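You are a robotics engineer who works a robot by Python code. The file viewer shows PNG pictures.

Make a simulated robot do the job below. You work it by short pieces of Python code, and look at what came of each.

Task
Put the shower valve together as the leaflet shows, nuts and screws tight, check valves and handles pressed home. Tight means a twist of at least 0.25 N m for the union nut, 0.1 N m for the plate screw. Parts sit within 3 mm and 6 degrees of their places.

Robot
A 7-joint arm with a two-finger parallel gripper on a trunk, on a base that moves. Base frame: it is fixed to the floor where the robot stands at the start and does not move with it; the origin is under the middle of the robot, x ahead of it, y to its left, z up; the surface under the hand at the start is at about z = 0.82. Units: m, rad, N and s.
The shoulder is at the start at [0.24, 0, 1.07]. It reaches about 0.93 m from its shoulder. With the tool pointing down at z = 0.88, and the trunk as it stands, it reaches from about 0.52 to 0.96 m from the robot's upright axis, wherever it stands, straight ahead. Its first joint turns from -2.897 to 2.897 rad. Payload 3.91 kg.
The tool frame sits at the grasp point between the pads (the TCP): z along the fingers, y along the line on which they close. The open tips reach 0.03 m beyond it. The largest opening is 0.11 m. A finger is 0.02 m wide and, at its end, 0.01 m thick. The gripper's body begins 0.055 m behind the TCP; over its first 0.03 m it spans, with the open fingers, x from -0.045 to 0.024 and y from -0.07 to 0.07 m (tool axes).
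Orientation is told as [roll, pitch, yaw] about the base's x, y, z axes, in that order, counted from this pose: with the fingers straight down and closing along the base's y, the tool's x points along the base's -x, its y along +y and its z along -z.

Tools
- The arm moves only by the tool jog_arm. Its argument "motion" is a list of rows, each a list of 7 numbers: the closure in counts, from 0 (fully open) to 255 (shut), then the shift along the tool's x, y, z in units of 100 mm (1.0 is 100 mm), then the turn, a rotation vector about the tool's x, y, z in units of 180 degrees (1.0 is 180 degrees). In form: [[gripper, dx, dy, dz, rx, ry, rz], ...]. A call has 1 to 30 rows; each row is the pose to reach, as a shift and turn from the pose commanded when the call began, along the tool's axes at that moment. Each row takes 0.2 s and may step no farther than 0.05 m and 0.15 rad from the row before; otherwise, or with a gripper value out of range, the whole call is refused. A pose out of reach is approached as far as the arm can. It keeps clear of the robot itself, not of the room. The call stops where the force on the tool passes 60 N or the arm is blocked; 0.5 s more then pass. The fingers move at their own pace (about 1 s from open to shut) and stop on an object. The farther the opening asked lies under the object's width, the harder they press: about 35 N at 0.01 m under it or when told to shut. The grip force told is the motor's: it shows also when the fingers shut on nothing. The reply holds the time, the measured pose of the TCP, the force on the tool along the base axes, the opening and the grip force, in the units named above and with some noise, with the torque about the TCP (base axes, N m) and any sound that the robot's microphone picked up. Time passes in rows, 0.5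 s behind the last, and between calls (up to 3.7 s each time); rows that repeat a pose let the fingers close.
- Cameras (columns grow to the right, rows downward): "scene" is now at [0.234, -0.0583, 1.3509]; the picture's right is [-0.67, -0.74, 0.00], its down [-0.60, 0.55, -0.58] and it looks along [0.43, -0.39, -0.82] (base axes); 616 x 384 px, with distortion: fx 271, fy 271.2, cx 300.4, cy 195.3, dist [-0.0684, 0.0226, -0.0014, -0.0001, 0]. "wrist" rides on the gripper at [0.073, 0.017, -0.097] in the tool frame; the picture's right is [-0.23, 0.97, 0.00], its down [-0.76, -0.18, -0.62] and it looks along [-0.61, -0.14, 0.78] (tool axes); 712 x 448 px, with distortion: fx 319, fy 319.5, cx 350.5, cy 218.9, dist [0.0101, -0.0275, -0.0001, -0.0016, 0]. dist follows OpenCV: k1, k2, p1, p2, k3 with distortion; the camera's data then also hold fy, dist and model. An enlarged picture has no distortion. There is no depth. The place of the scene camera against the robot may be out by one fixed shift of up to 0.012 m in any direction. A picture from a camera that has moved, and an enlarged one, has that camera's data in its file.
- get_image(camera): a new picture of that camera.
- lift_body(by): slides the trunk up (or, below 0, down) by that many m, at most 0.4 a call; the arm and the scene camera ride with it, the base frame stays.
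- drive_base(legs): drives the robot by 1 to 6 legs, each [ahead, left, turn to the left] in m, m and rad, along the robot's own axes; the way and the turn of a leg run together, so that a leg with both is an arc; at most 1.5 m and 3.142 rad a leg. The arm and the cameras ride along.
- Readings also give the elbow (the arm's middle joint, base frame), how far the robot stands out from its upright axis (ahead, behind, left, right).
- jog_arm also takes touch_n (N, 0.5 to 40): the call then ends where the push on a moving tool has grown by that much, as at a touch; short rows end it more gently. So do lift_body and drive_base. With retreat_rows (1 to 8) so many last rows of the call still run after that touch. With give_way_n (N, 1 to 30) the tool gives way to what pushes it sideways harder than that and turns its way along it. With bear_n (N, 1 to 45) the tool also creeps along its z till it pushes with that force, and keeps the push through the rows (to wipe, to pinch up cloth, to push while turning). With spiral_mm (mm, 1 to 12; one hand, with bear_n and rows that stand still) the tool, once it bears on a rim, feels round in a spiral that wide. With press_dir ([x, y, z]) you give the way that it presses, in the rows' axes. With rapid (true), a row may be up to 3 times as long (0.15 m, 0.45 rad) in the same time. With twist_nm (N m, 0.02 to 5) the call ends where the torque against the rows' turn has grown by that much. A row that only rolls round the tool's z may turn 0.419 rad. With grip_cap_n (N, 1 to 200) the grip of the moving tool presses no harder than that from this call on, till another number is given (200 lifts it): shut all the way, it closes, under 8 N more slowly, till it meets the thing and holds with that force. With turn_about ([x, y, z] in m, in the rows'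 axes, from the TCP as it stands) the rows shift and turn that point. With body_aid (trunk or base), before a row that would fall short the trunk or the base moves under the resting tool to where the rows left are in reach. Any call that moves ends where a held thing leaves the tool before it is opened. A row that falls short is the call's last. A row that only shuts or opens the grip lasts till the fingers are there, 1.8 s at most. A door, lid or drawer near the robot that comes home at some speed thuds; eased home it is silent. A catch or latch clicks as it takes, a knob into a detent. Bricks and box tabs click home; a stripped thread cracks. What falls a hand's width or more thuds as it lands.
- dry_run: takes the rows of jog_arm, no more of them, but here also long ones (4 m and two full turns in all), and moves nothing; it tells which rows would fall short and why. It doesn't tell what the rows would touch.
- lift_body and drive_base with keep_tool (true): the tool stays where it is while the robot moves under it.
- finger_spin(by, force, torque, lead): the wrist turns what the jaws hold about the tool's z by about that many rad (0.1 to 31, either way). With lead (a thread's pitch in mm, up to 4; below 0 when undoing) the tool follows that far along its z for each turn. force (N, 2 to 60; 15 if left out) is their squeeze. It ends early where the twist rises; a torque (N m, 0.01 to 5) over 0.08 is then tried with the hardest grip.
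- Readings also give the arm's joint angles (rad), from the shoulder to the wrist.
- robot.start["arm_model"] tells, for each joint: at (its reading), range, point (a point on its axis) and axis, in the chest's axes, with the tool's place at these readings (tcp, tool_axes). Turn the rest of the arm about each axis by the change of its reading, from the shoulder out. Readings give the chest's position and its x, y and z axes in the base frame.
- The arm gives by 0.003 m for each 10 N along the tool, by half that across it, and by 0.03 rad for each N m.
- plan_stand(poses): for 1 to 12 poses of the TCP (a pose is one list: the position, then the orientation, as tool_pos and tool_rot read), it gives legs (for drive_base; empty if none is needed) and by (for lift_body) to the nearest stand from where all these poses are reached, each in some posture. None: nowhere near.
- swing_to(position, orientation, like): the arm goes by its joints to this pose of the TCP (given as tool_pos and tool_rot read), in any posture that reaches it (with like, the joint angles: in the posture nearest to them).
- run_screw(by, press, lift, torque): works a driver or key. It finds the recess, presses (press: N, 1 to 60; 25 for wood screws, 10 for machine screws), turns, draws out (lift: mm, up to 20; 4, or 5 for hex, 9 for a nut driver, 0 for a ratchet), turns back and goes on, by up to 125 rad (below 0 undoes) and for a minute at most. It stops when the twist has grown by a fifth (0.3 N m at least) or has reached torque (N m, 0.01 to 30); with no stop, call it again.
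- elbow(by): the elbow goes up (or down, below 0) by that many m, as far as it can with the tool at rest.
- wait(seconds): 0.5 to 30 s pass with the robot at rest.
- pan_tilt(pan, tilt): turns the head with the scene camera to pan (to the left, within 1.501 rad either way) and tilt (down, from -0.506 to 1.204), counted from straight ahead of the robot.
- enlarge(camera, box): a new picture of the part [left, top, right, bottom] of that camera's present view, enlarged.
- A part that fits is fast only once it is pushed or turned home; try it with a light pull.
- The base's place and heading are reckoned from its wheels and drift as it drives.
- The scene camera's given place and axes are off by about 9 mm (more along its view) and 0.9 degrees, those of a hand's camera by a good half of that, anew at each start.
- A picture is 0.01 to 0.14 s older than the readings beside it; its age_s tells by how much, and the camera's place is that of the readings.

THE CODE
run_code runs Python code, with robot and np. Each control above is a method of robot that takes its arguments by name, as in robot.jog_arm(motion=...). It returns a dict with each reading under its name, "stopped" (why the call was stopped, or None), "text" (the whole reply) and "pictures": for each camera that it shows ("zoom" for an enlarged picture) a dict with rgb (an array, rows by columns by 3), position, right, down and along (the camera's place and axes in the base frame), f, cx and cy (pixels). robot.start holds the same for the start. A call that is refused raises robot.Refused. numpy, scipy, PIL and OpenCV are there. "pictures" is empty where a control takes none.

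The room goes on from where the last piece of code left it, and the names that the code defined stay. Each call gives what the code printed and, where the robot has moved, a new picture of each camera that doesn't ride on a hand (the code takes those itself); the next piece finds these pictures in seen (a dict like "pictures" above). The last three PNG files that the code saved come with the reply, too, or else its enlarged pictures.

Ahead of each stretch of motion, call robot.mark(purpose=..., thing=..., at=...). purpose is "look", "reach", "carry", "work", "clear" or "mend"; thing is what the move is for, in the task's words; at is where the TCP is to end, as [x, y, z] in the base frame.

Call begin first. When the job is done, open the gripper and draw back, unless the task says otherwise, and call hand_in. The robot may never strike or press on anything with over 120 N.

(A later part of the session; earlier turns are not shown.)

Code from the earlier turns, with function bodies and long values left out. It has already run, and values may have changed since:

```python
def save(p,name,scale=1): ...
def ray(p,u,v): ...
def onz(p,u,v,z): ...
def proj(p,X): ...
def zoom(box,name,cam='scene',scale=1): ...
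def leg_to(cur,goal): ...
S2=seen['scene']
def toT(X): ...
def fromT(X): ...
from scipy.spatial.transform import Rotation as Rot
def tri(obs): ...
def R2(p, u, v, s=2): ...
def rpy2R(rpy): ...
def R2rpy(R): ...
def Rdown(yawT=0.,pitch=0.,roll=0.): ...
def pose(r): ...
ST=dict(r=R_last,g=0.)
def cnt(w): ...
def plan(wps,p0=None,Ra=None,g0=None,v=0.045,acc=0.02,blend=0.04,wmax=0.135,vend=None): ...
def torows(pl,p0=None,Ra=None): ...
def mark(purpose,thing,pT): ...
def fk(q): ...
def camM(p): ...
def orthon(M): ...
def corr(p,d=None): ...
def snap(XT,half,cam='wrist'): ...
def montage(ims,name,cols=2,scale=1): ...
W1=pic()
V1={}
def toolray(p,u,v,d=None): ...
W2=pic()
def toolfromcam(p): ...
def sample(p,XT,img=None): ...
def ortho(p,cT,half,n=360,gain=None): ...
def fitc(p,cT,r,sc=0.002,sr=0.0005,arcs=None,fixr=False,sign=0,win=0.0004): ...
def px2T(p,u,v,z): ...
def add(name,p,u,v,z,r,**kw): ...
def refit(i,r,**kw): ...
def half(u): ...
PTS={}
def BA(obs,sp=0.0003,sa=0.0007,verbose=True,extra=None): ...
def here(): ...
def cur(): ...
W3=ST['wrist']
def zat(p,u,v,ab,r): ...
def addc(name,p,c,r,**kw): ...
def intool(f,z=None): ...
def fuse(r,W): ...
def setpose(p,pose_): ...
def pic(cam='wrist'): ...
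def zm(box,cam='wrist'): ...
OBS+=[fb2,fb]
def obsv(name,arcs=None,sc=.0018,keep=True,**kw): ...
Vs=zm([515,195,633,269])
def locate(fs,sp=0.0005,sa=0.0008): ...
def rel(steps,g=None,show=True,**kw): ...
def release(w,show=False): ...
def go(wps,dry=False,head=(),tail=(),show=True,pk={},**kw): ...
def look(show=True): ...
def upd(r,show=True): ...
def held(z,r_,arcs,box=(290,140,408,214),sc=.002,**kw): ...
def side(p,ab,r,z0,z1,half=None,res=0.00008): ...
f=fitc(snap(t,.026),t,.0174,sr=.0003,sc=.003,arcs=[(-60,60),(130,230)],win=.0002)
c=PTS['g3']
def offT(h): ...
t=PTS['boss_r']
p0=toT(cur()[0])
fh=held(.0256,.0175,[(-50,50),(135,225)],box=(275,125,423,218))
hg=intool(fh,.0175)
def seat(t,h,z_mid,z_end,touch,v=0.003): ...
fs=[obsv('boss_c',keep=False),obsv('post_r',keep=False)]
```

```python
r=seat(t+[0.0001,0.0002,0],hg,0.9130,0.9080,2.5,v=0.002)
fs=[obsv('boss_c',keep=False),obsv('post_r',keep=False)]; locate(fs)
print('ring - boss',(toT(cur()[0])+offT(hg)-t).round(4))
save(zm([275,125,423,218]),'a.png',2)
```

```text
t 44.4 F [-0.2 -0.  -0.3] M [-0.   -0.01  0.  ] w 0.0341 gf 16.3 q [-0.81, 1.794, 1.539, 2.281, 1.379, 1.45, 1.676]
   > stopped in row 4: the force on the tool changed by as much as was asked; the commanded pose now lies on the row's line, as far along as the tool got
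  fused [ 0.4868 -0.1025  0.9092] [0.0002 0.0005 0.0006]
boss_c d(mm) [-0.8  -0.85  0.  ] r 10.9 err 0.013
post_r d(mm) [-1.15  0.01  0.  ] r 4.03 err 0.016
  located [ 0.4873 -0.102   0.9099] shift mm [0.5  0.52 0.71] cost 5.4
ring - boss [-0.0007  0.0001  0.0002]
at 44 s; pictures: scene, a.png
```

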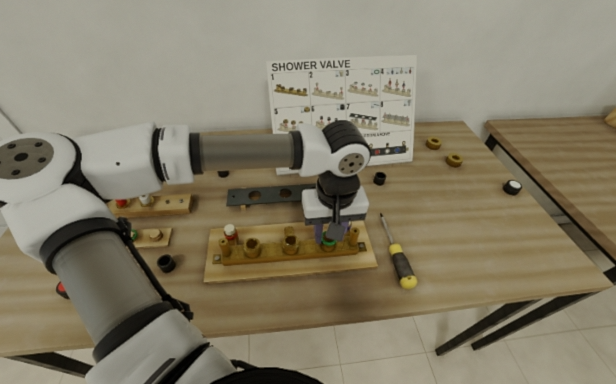

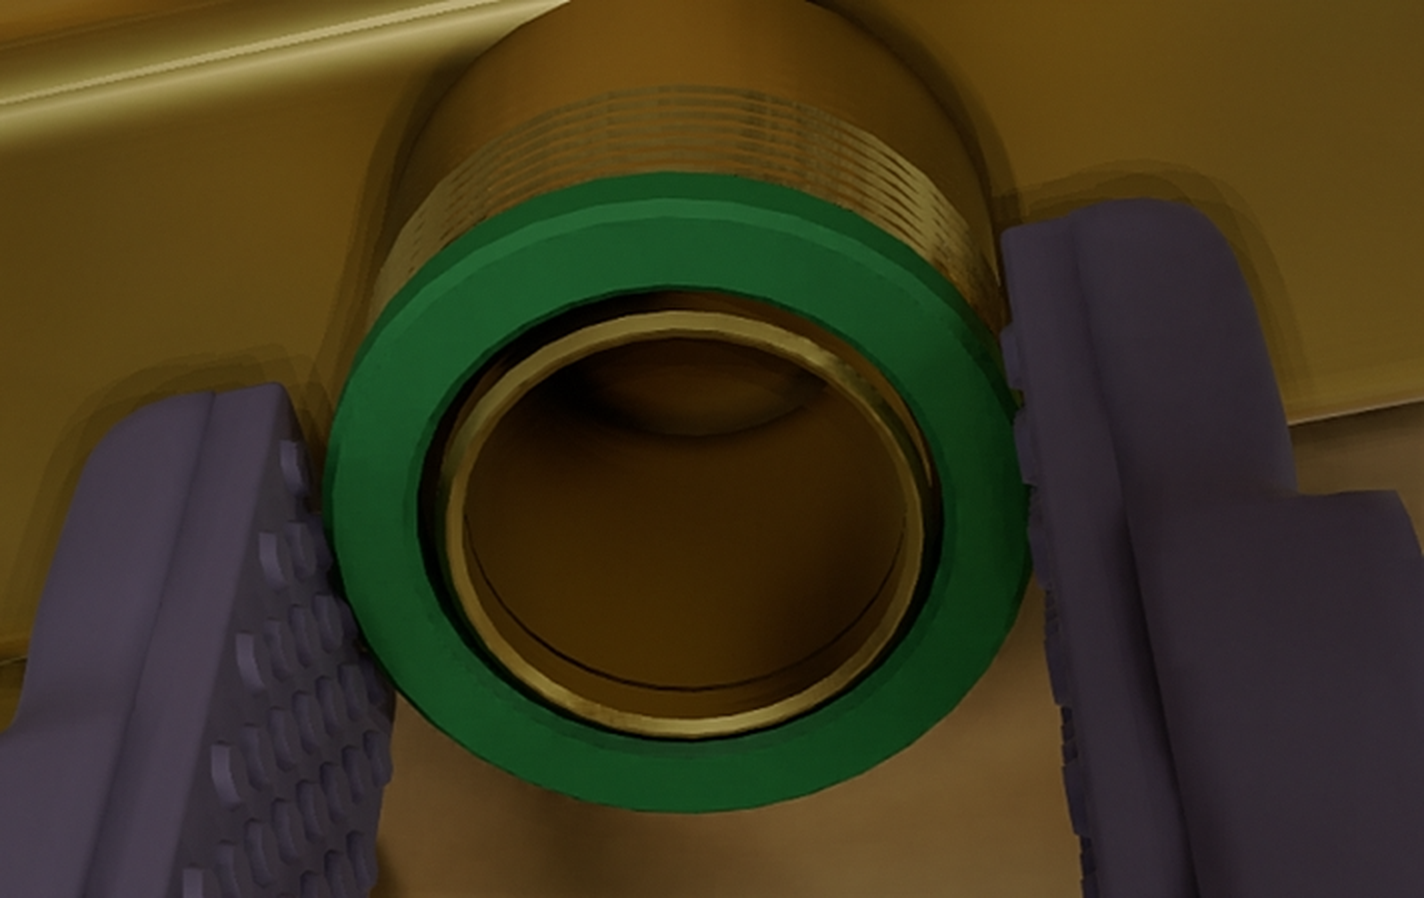

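```python
PK=dict(blend=0.035,vend=0.004)
def gasket_pick(name,yaw):
    t=PTS[name]; p0=toT(cur()[0])
    mark('clear','gasket',[p0[0],p0[1],0.94]); release(0.046)
    mark('reach','gasket',[t[0],t[1],0.866])
    go([([p0[0],p0[1],0.965],),([t[0],t[1],0.965],Rdown(yaw),cnt(.048)),([t[0],t[1],0.886],)],pk=PK)
    f=fitc(snap(t,.026),t,.0175,sr=.0002,sc=.003,arcs=[(-60,60),(130,230)],win=.0002); print(' gasket',f['c'].round(4),f['r']); c=f['c']
    assert f['err']<0.08 and abs(f['r']-.0175)<.0003
    r=go([([c[0],c[1],0.8660],None,cnt(0.044))],tail=(cnt(0.029),),pk=dict(acc=0.008,vend=0.003))
    y=np.degrees(yaw); fh=held(.0258,.0175,[(-50+y,50+y),(135+y,225+y)],box=(275,125,423,218)); assert 0.033<r['gripper_width']<0.0355
    return f,fh
def gasket_carry(name,yaw,marks):
    t=PTS[name]; p0=toT(cur()[0]); y=np.degrees(yaw)
    mark('carry','gasket',[t[0],t[1],0.910])
    go([([p0[0],p0[1],0.965],),([t[0],t[1],0.965],Rdown(yaw)),([t[0],t[1],0.920],)],pk=PK)
    fs=[obsv(m) for m in marks]; locate(fs)
    fh=held(.0258,.0175,[(-50+y,50+y),(135+y,225+y)],box=(275,125,423,218)); hg=intool(fh,.0175)
    print('ring - boss',(toT(cur()[0])+offT(hg)-t).round(4))
    return hg,fs,fh
f,fh=gasket_pick('g2',0.3)
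hg,fs,fh2=gasket_carry('boss_c',0.3,['boss_l','post_r'])
save(ST['wrist'],'a.png',2); montage([x['im'] for x in [f,fh]+fs],'b.png',4); save(fh2['p'],'c.png',2)
```

```text
> mean force: [-0.05, -0.05, -0.05]
t 48.6 F [-0.2  0.6 -0.3] M [-0.01 -0.01 -0.03] w 0.0481 gf 0.1 q [-1.497, 1.611, 1.55, 1.681, 1.538, 1.581, 2.655]
  fused [0.5706 0.3466 0.8878] [ 0.0042 -0.0089  0.3005]
 gasket [0.5688 0.3466 0.8396] 0.017454819127840273
t 50.4 F [-0.9 -0.3 -0.2] M [ 0.01 -0.03  0.02] w 0.0335 gf 15.3 q [-1.503, 1.585, 1.581, 1.686, 1.566, 1.553, 2.653]
  fused [0.5695 0.347  0.8659] [ 0.0035 -0.009   0.3016]
  held r 0.01739 in tool [ 0.0009 -0.      0.0258]
t 53.6 F [-0.   0.2 -1.1] M [-0.01  0.   -0.03] w 0.0335 gf 15.4 q [-1.063, 1.787, 1.485, 2.327, 1.347, 1.485, 1.581]
  fused [ 0.4873 -0.022   0.9215] [0.0013 0.008  0.2949]
boss_l d(mm) [-1.   -0.06  0.  ] r 10.93 err 0.015
post_r d(mm) [-1.37  0.87  0.  ] r 4.05 err 0.013
  located [ 0.4881 -0.0222  0.922 ] shift mm [ 0.82 -0.2   0.52] cost 5.2
  held r 0.01721 in tool [ 0.0009 -0.0001  0.0258]
ring - boss [-0.0009 -0.0003  0.0099]
at 54 s; pictures: scene, a.png, b.png, c.png
```

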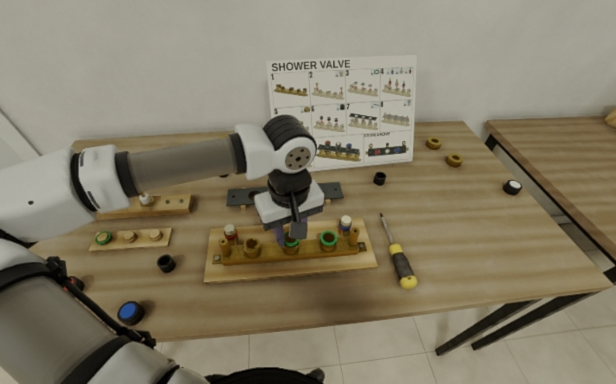

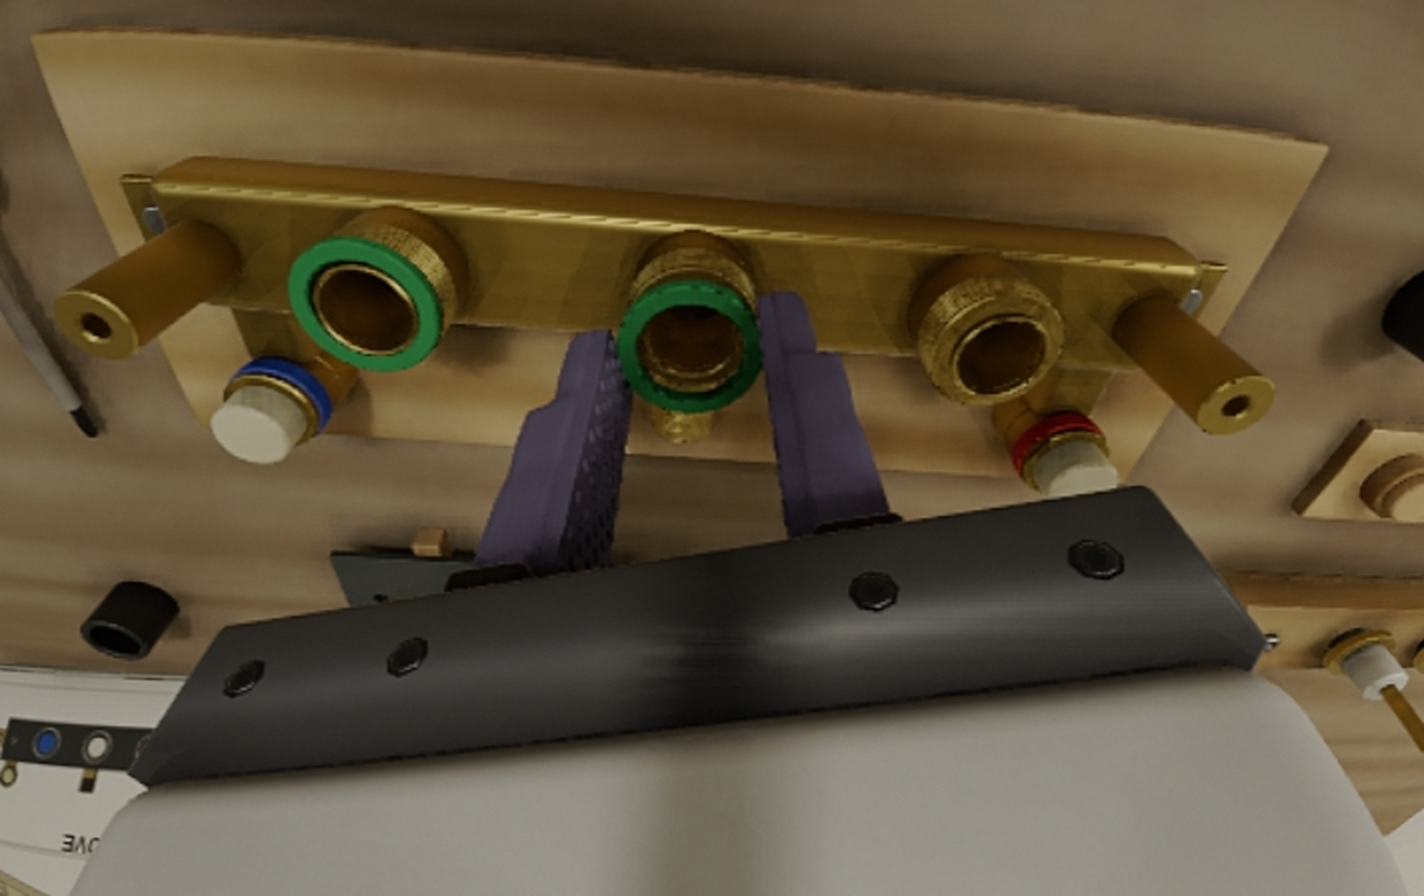

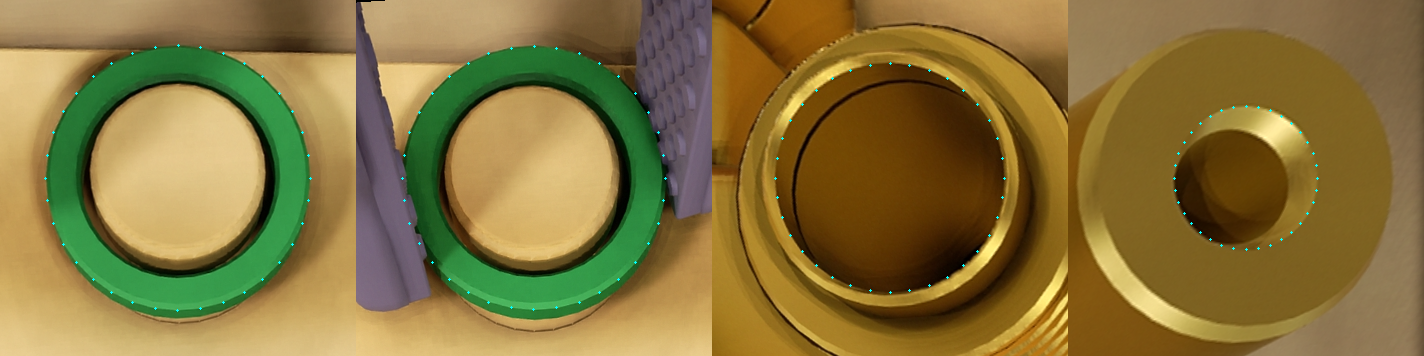

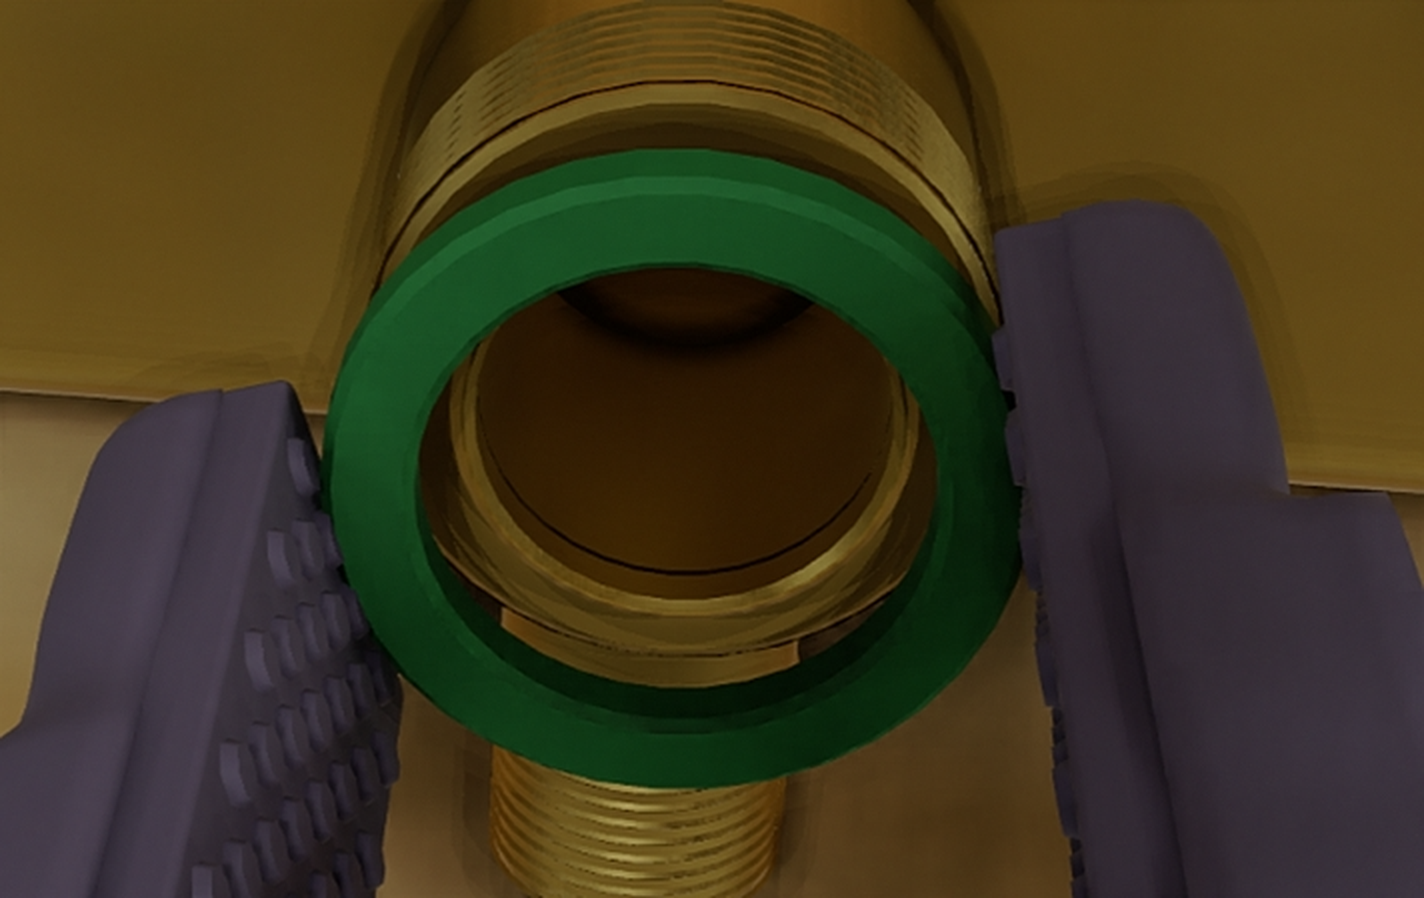

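```python
hg=intool(fh,.0175); t=PTS['boss_c']; print(hg,(toT(cur()[0])+offT(hg)-t).round(4))
r=seat(t+[-0.0002,0,0],hg,0.9185,0.9085,2.5)
fs=[obsv('boss_l',keep=False),obsv('post_r',keep=False)]; locate(fs)
print('ring - boss',(toT(cur()[0])+offT(hg)-t).round(4))
save(zm([275,125,423,218]),'a.png',2)
```

```text
[ 0.00038413 -0.00015996  0.0266276 ] [-0.0017 -0.0003  0.0113]
t 55.4 F [0.7 0.7 0.5] M [0.05 0.04 0.01] w 0.0335 gf 14.5 q [-1.058, 1.775, 1.517, 2.327, 1.377, 1.471, 1.58]
   > stopped in row 6: the force on the tool changed by as much as was asked; the commanded pose now lies on the row's line, as far along as the tool got
  fused [ 0.49   -0.0222  0.9105] [0.0011 0.0078 0.2949]
boss_l d(mm) [-0.04 -0.44  0.  ] r 10.94 err 0.016
post_r d(mm) [-0.33  0.48  0.  ] r 4.05 err 0.01
  located [ 0.4898 -0.022   0.911 ] shift mm [-0.13  0.16  0.46] cost 1.9
ring - boss [-0.     -0.0002  0.0002]
at 55 s; pictures: scene, a.png
```

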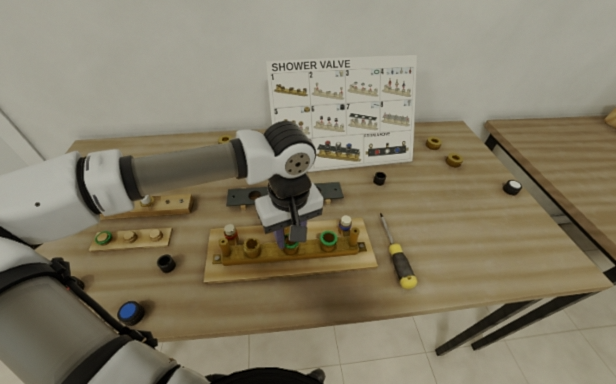

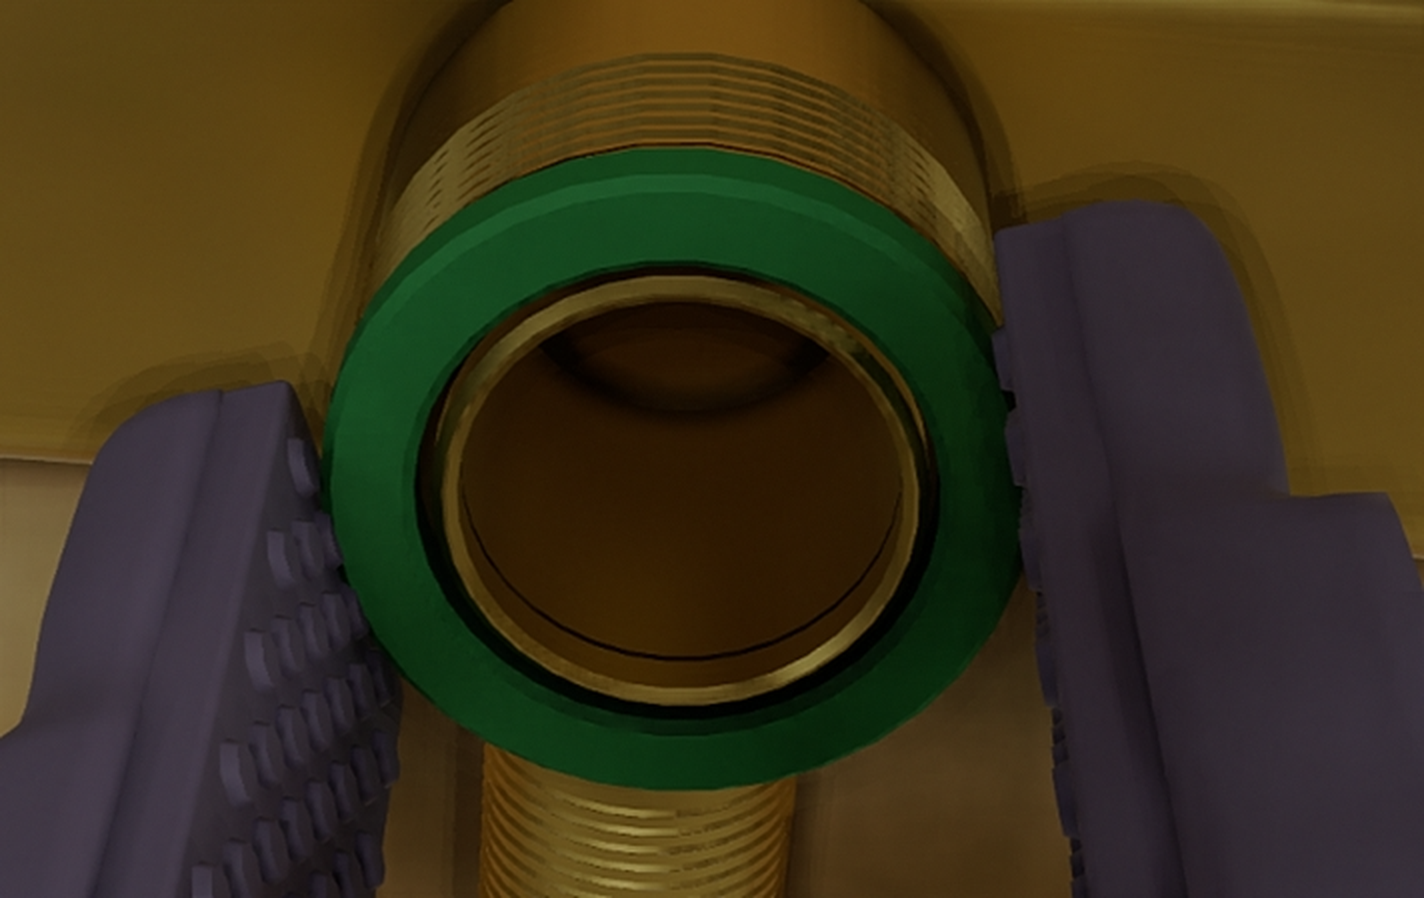

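```python
ST['Rc']=Rdown(0.297,0.004,0.0)
def blendR(A,B,f): return A@Rot.from_rotvec(Rot.from_matrix(A.T@B).as_rotvec()*f).as_matrix()
def go(wps,dry=False,head=(),tail=(),show=True,pk={},**kw):
    p0,Rm=cur(); Ra=ST['Rc']; pk=dict(pk)
    if head: pk['g0']=head[-1]
    pl=[(p0,Ra,g) for g in head]+plan(wps,p0,Ra,**pk)
    for g in tail: pl.append((pl[-1][0],pl[-1][1],pl[-1][2] if g is None else g))
    rows=torows(pl,p0,Ra)
    if dry:
        print(len(rows),robot.dry_run(motion=rows)['text']); return
    assert len(rows)<=30,len(rows)
    r=robot.jog_arm(motion=rows,**kw); ST['g']=rows[-1][0]
    upd(r,show); look(show); Rm=cur()[1]; Rn=pl[-1][1]
    ST['Rc']=Rm if np.linalg.norm(Rot.from_matrix(Rn.T@Rm).as_rotvec())>0.025 else blendR(Rn,Rm,0.12)
    return r
f,fh=gasket_pick('g1',0.3)
hg=intool(fh,.0175)
_,fs,fh2=gasket_carry('boss_l',0.3,['post_l','post_r'])
t=PTS['boss_l']; print(hg,(toT(cur()[0])+offT(hg)-t).round(4))
save(ST['wrist'],'a.png',2); montage([x['im'] for x in [f,fh]+fs],'b.png',4); save(fh2['p'],'c.png',2)
```

```text
> mean force: [-0.21, 0.24, 0.17]
t 59.9 F [ 0.2  0.4 -0.7] M [-0.02  0.01  0.02] w 0.0475 gf 0.1 q [-1.496, 1.595, 1.545, 1.504, 1.546, 1.597, 2.829]
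  fused [0.5703 0.408  0.8854] [-2.700e-03  1.000e-04  3.014e-01]
 gasket [0.5699 0.4072 0.8396] 0.01745366281332818
t 61.6 F [0.7 0.2 1. ] M [-0.02 -0.02 -0.03] w 0.0336 gf 14.8 q [-1.499, 1.571, 1.569, 1.513, 1.567, 1.573, 2.822]
  fused [0.5691 0.4063 0.8657] [-0.0019  0.0012  0.3028]
  held r 0.01742 in tool [-0.0008 -0.0001  0.0258]
t 64.5 F [-0.1  0.8  0.5] M [ 0.01 -0.03  0.01] w 0.0336 gf 14.0 q [-1.288, 1.737, 1.468, 2.327, 1.377, 1.529, 1.794]
  fused [0.49   0.0574 0.9212] [-0.0026  0.0029  0.3021]
post_l d(mm) [-0.76  0.38  0.  ] r 3.99 err 0.04
numpy/_core/fromnumeric.py:3860: RuntimeWarning: Mean of empty slice.
  return _methods._mean(a, axis=axis, dtype=dtype,
numpy/_core/_methods.py:144: RuntimeWarning: invalid value encountered in scalar divide
  ret = ret.dtype.type(ret / rcount)
post_r d(mm) [-1.8 -1.8  0. ] r 3.93 err nan
  located [0.4916 0.0576 0.9202] shift mm [ 1.67  0.19 -1.02] cost 21.4
  held r 0.01739 in tool [-0.0009 -0.0001  0.0258]
ring - boss [ 0.0026 -0.0001  0.0094]
[-0.00120242 -0.0001901   0.02642341] [ 0.0024 -0.0002  0.0097]
at 65 s; pictures: scene, a.png, b.png, c.png
```

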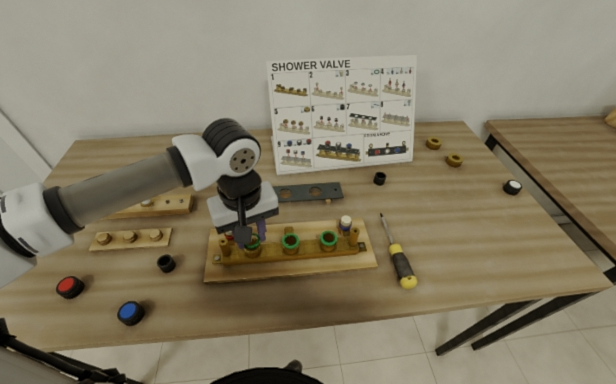

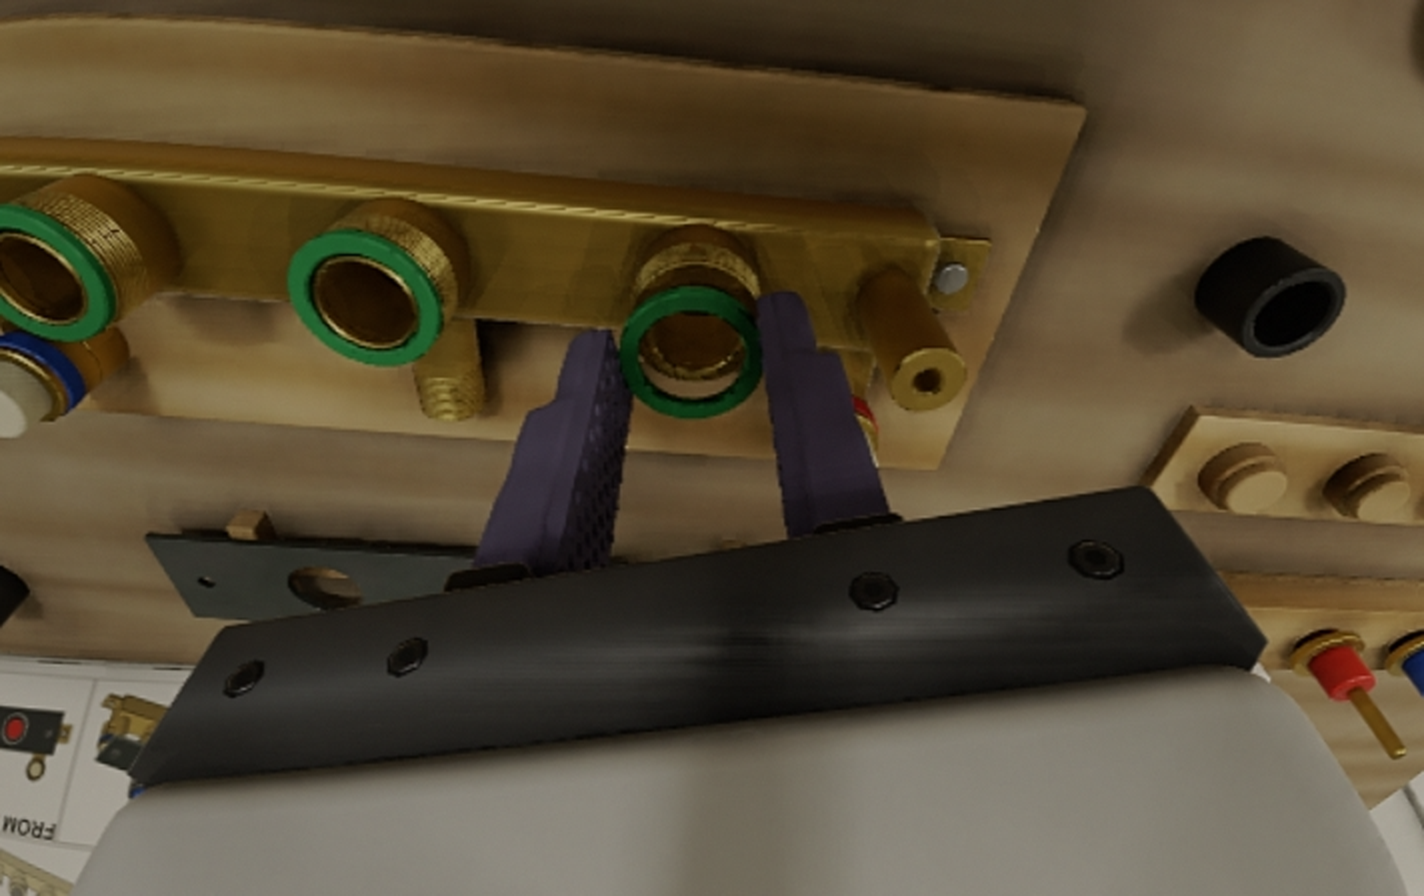

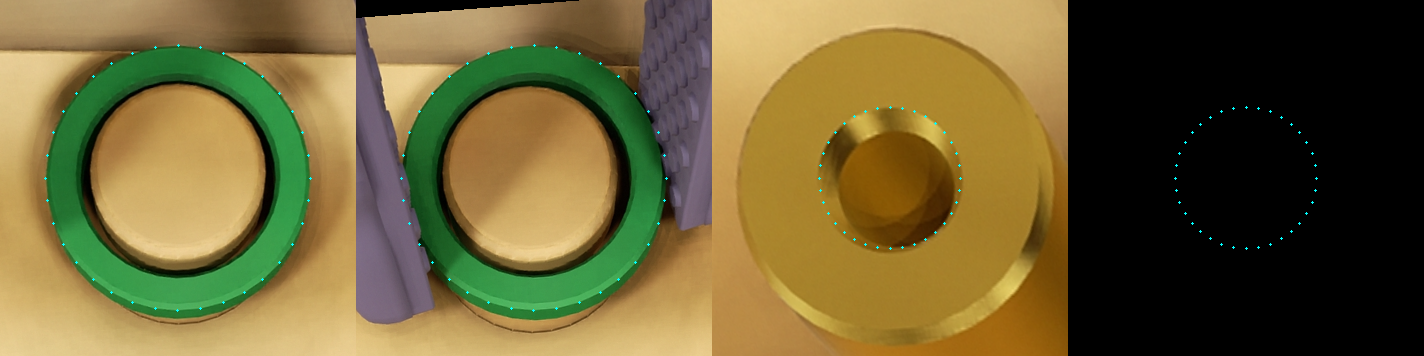

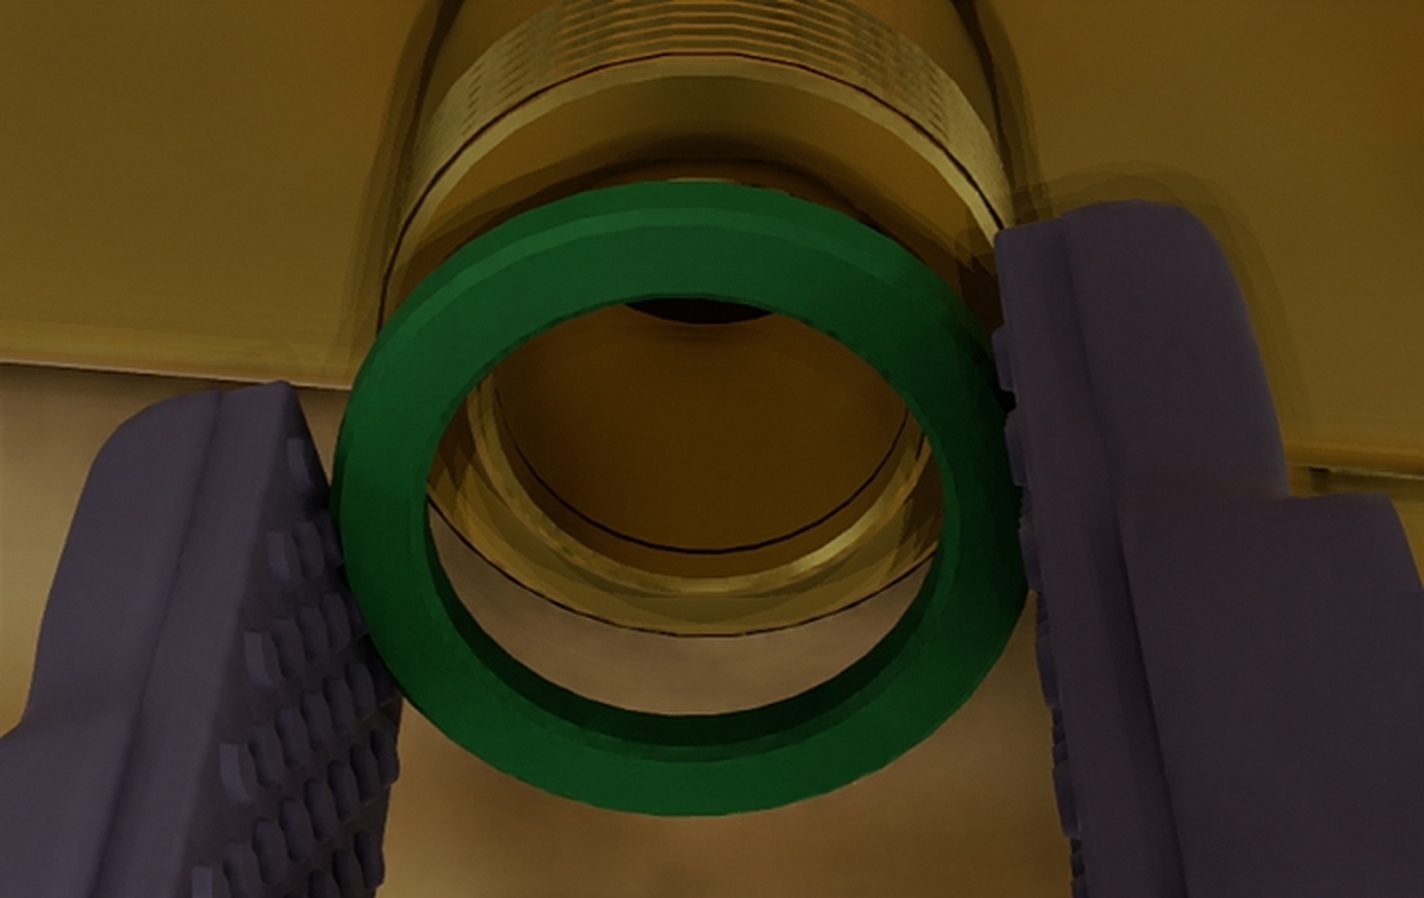

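```python
OBS[:]=[f for f in OBS if np.isfinite(f['err'])]
fs=[fs[0],obsv('boss_c')]; locate(fs); print((toT(cur()[0])+offT(hg)-t).round(4))
assert abs(fs[1]['r']-.0109)<.00015
r=seat(t+[0.0001,0,0],hg,0.9180,0.9085,2.5)
fs=[obsv('boss_c',keep=False),obsv('post_l',keep=False)]; locate(fs)
print('ring - boss',(toT(cur()[0])+offT(hg)-t).round(4))
save(zm([275,125,423,218]),'a.png',2)
```

```text
boss_c d(mm) [-0.92  0.38  0.  ] r 10.95 err 0.011
  located [0.4907 0.057  0.9212] shift mm [ 0.8  -0.35  0.03] cost 3.4
[ 0.0015 -0.0007  0.0107]
t 66.0 F [ 0.5 -0.3  0.3] M [ 0.01 -0.01  0.01] w 0.0336 gf 14.1 q [-1.293, 1.728, 1.489, 2.334, 1.398, 1.518, 1.796]
   > stopped in row 5: the force on the tool changed by as much as was asked; the commanded pose now lies on the row's line, as far along as the tool got
  fused [0.4895 0.0585 0.9129] [-0.0021  0.0017  0.3012]
boss_c d(mm) [-0.48  0.29  0.  ] r 10.9 err 0.011
post_l d(mm) [-0.35 -0.21  0.  ] r 4.03 err 0.031
  located [0.4896 0.0585 0.9133] shift mm [0.14 0.   0.41] cost 1.3
ring - boss [0.0004 0.0008 0.0028]
at 66 s; pictures: scene, a.png
```

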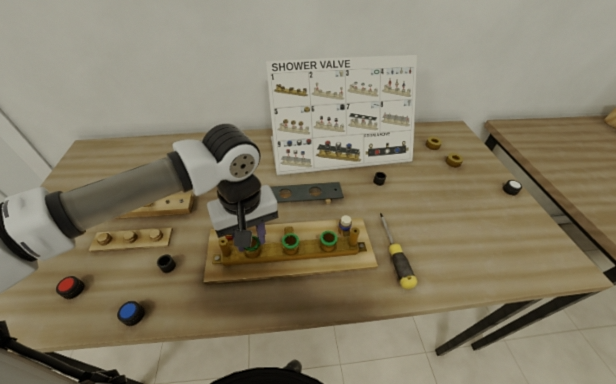

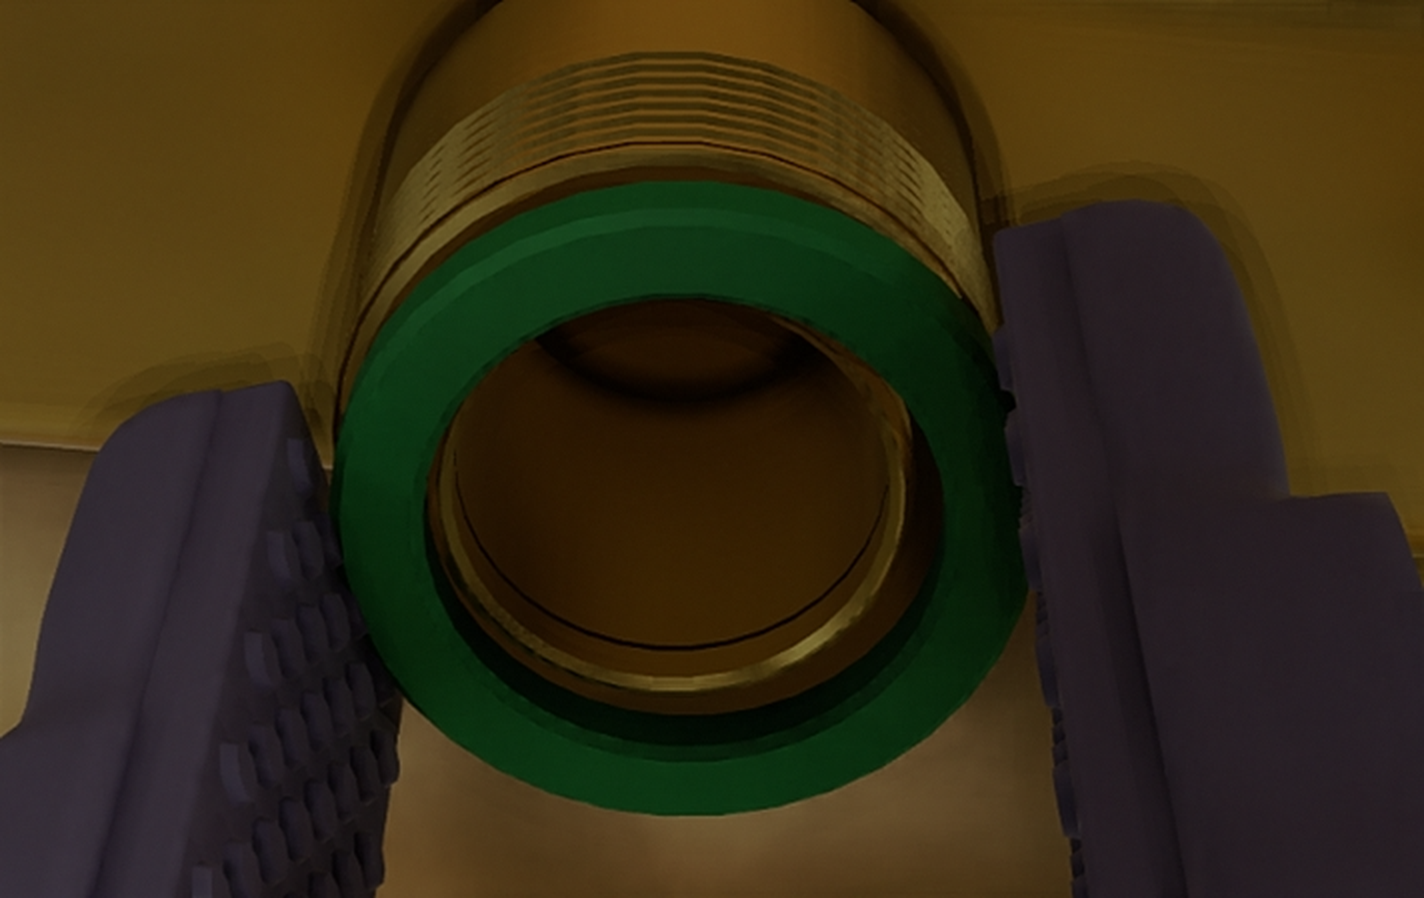

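```python
r=seat(t+[0.0001,0.0001,0],hg,0.9130,0.9085,2.5,v=0.002)
fs=[obsv('boss_c',keep=False),obsv('post_l',keep=False)]; locate(fs)
print('ring - boss',(toT(cur()[0])+offT(hg)-t).round(4))
save(zm([275,125,423,218]),'a.png',2)
pic('scene'); C1=zm([75,170,178,234],'scene'); save(C1,'b.png',2)
```

```text
t 67.1 F [-0.1  0.   0.4] M [-0.02  0.01  0.05] w 0.0336 gf 13.6 q [-1.292, 1.728, 1.492, 2.337, 1.4, 1.517, 1.791]
   > stopped in row 3: the force on the tool changed by as much as was asked; the commanded pose now lies on the row's line, as far along as the tool got
  fused [0.4882 0.0574 0.9116] [-0.0014  0.0018  0.3022]
boss_c d(mm) [-0.8   0.26  0.  ] r 10.92 err 0.01
post_l d(mm) [-0.78 -0.16  0.  ] r 4.04 err 0.029
  located [0.4887 0.0574 0.912 ] shift mm [ 0.52 -0.03  0.38] cost 1.7
ring - boss [-0.0005 -0.0003  0.0015]
at 67 s; pictures: scene, a.png, b.png
```

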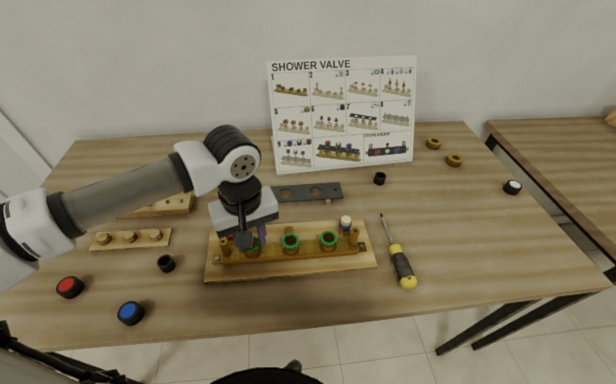

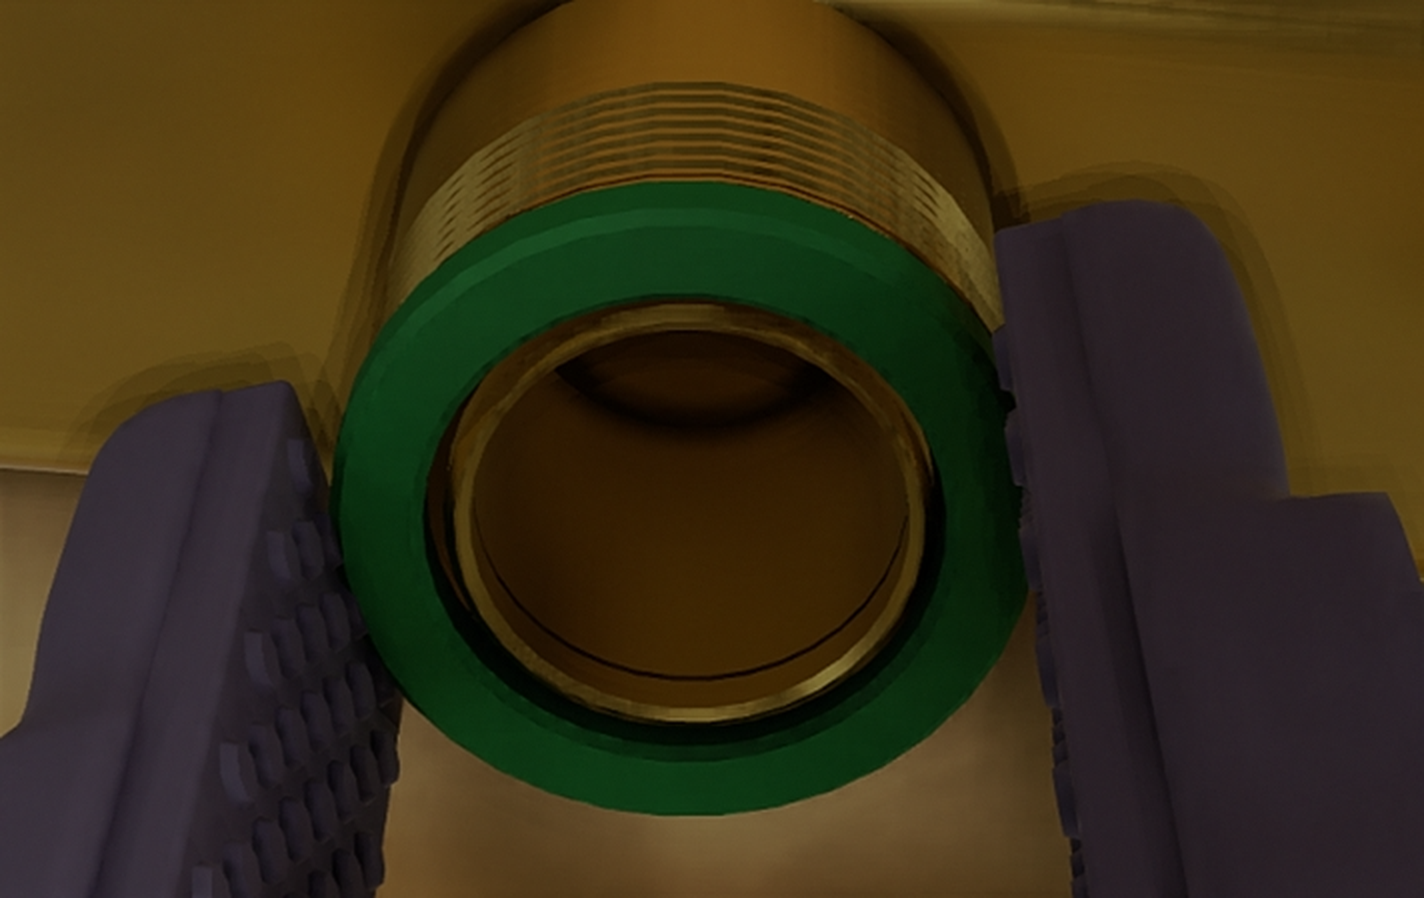

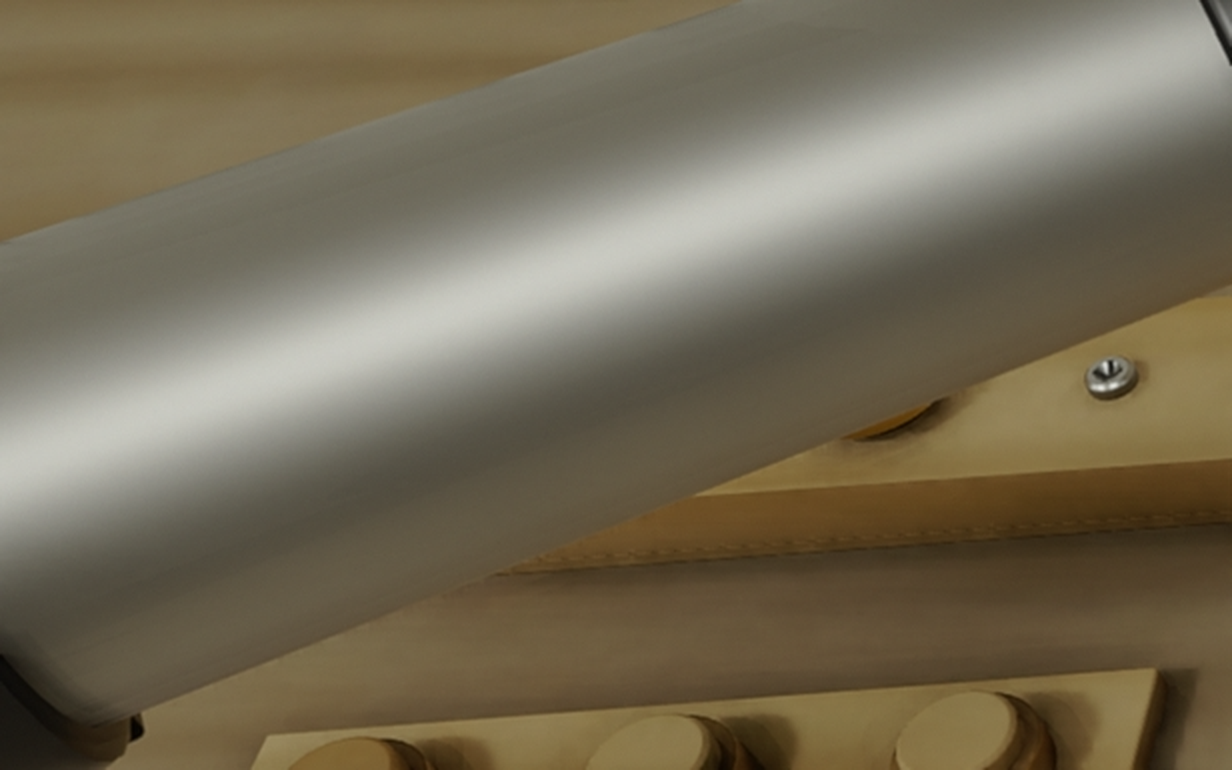

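```python
Vc=zm([594,305,712,379]); save(Vc,'a.png',2)
def RR(p,u,v,s=1):
    q=corr(p); return q['position'],ray(q,(u+.5)/s-.5,(v+.5)/s-.5)
Wn=ST['wrist']
X,e=tri([RR(V1['scr'],698,338),RR(S2,141,187)]); print('white tip',toT(X).round(4),e)
X,e=tri([RR(W1,1190,449,2),RR(W2,1273,640,2),RR(W3,1419,806,2)]); print('blue tip',toT(X).round(4),e)
X,e=tri([RR(Wn,1397,752,2),RR(S2,114,189)]); print('red tip',toT(X).round(4),e)
X,e=tri([RR(V1['scr'],980-712,236),RR(Vs,368,456,2)]); print('screw r',toT(X).round(4),e); PTS['s2']=toT(X)
X,e=tri([RR(V1['scr'],1121-712,212),RR(Vs,921,371,2)]); print('screw l',toT(X).round(4),e); PTS['s1']=toT(X)
X,e=tri([RR(V1['scr'],891-712,163),RR(Vs,74,181,2)]); print('block corner',toT(X).round(4),e)
```

```text
white tip [0.6883 0.3347 0.8781] [np.float64(0.0006885670822215901), np.float64(0.000688567082221776)]
blue tip [0.6648 0.446  0.8996] [np.float64(0.0008338392669297213), np.float64(0.0014373070476894796), np.float64(0.0006183504452930233)]
red tip [0.6689 0.3901 0.8916] [np.float64(0.0032180568590609963), np.float64(0.003218056859060928)]
screw r [0.6629 0.2407 0.8454] [np.float64(0.0003045310996178815), np.float64(0.00030453109961776947)]
screw l [0.6632 0.2756 0.8454] [np.float64(0.00042535665934940103), np.float64(0.00042535665934928296)]
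block corner [0.6391 0.2217 0.8396] [np.float64(0.00016902852603855535), np.float64(0.00016902852603856887)]
at 67 s; pictures: a.png
```

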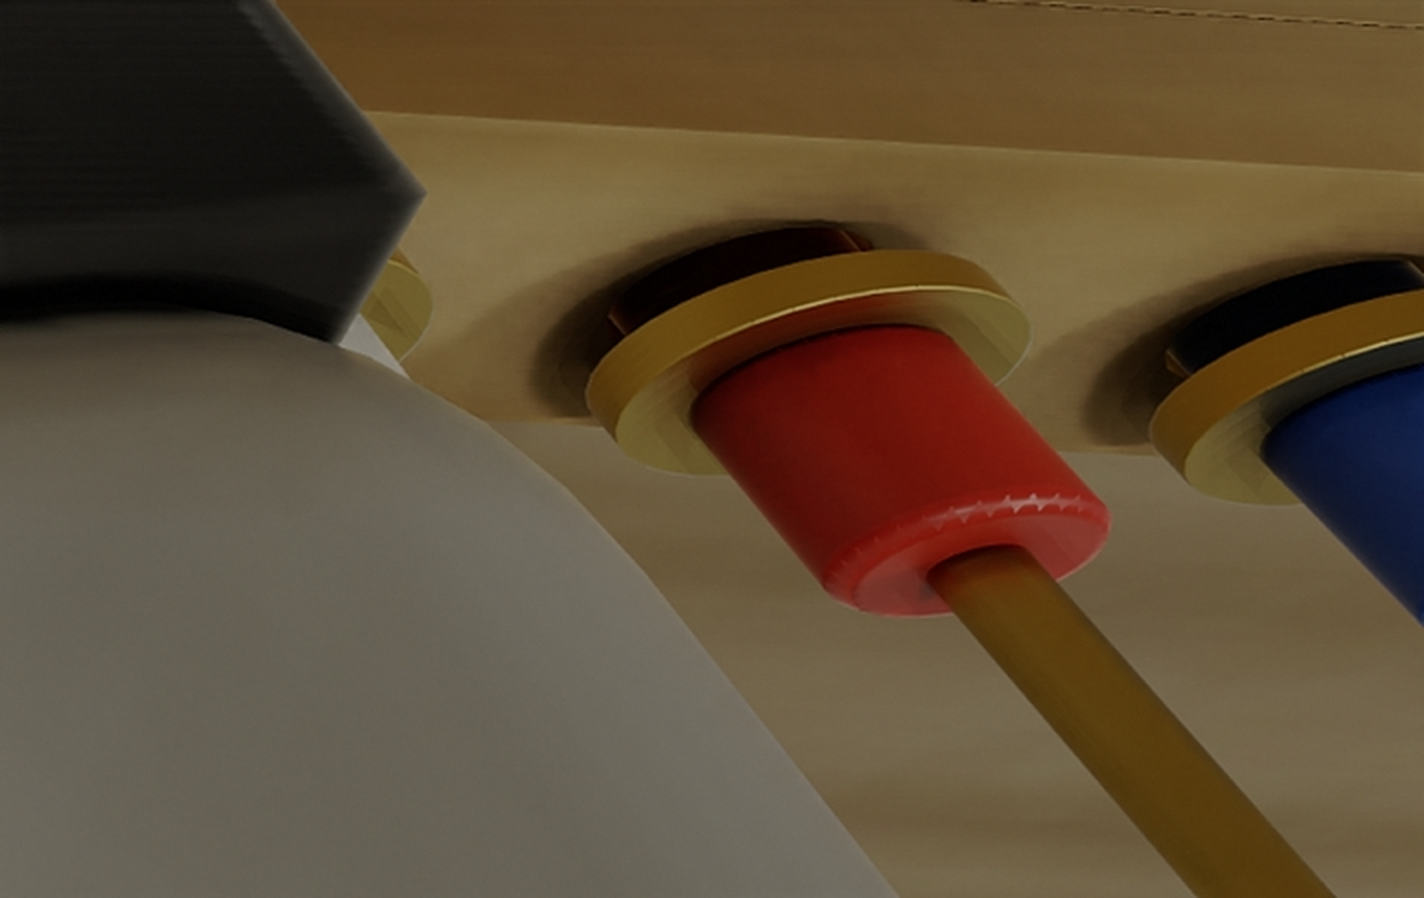

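```python
print(px2T(V1['scr'],698,338,.8996), px2T(Wn,half(1397),half(752),.8996))
PTS['cw']=np.array([0.6636,0.326,0.8996]); PTS['cr']=np.array([0.6642,0.386,0.8996]); PTS['cb']=np.array([0.6648,0.446,0.8996])
c=px2T(Vc,half(822),half(380),.848); print(c)
f=fitc(Vc,c,.017,sr=.001,sc=.003,arcs=[(60,330)]); print(f['c'],f['r'])
montage([f['im'],side(Vc,f['c'],.010,.835,.885,half=.02),side(Vc,f['c'],.017,.83,.87)],'a.png',3)
t=PTS['cb']; p0=toT(cur()[0])
go([([p0[0],p0[1],0.97],),([t[0],t[1],0.97],Rdown(0.6)),([t[0],t[1],0.88],)],dry=True)
```

```text
[0.66686716 0.32597445 0.8996    ] [0.64682715 0.36566975 0.8996    ]
[0.66883607 0.39230172 0.848     ]
[0.66995201 0.39272935 0.848     ] 0.017169383725616737
14 every row is in reach
at 67 s; pictures: scene, a.png
```

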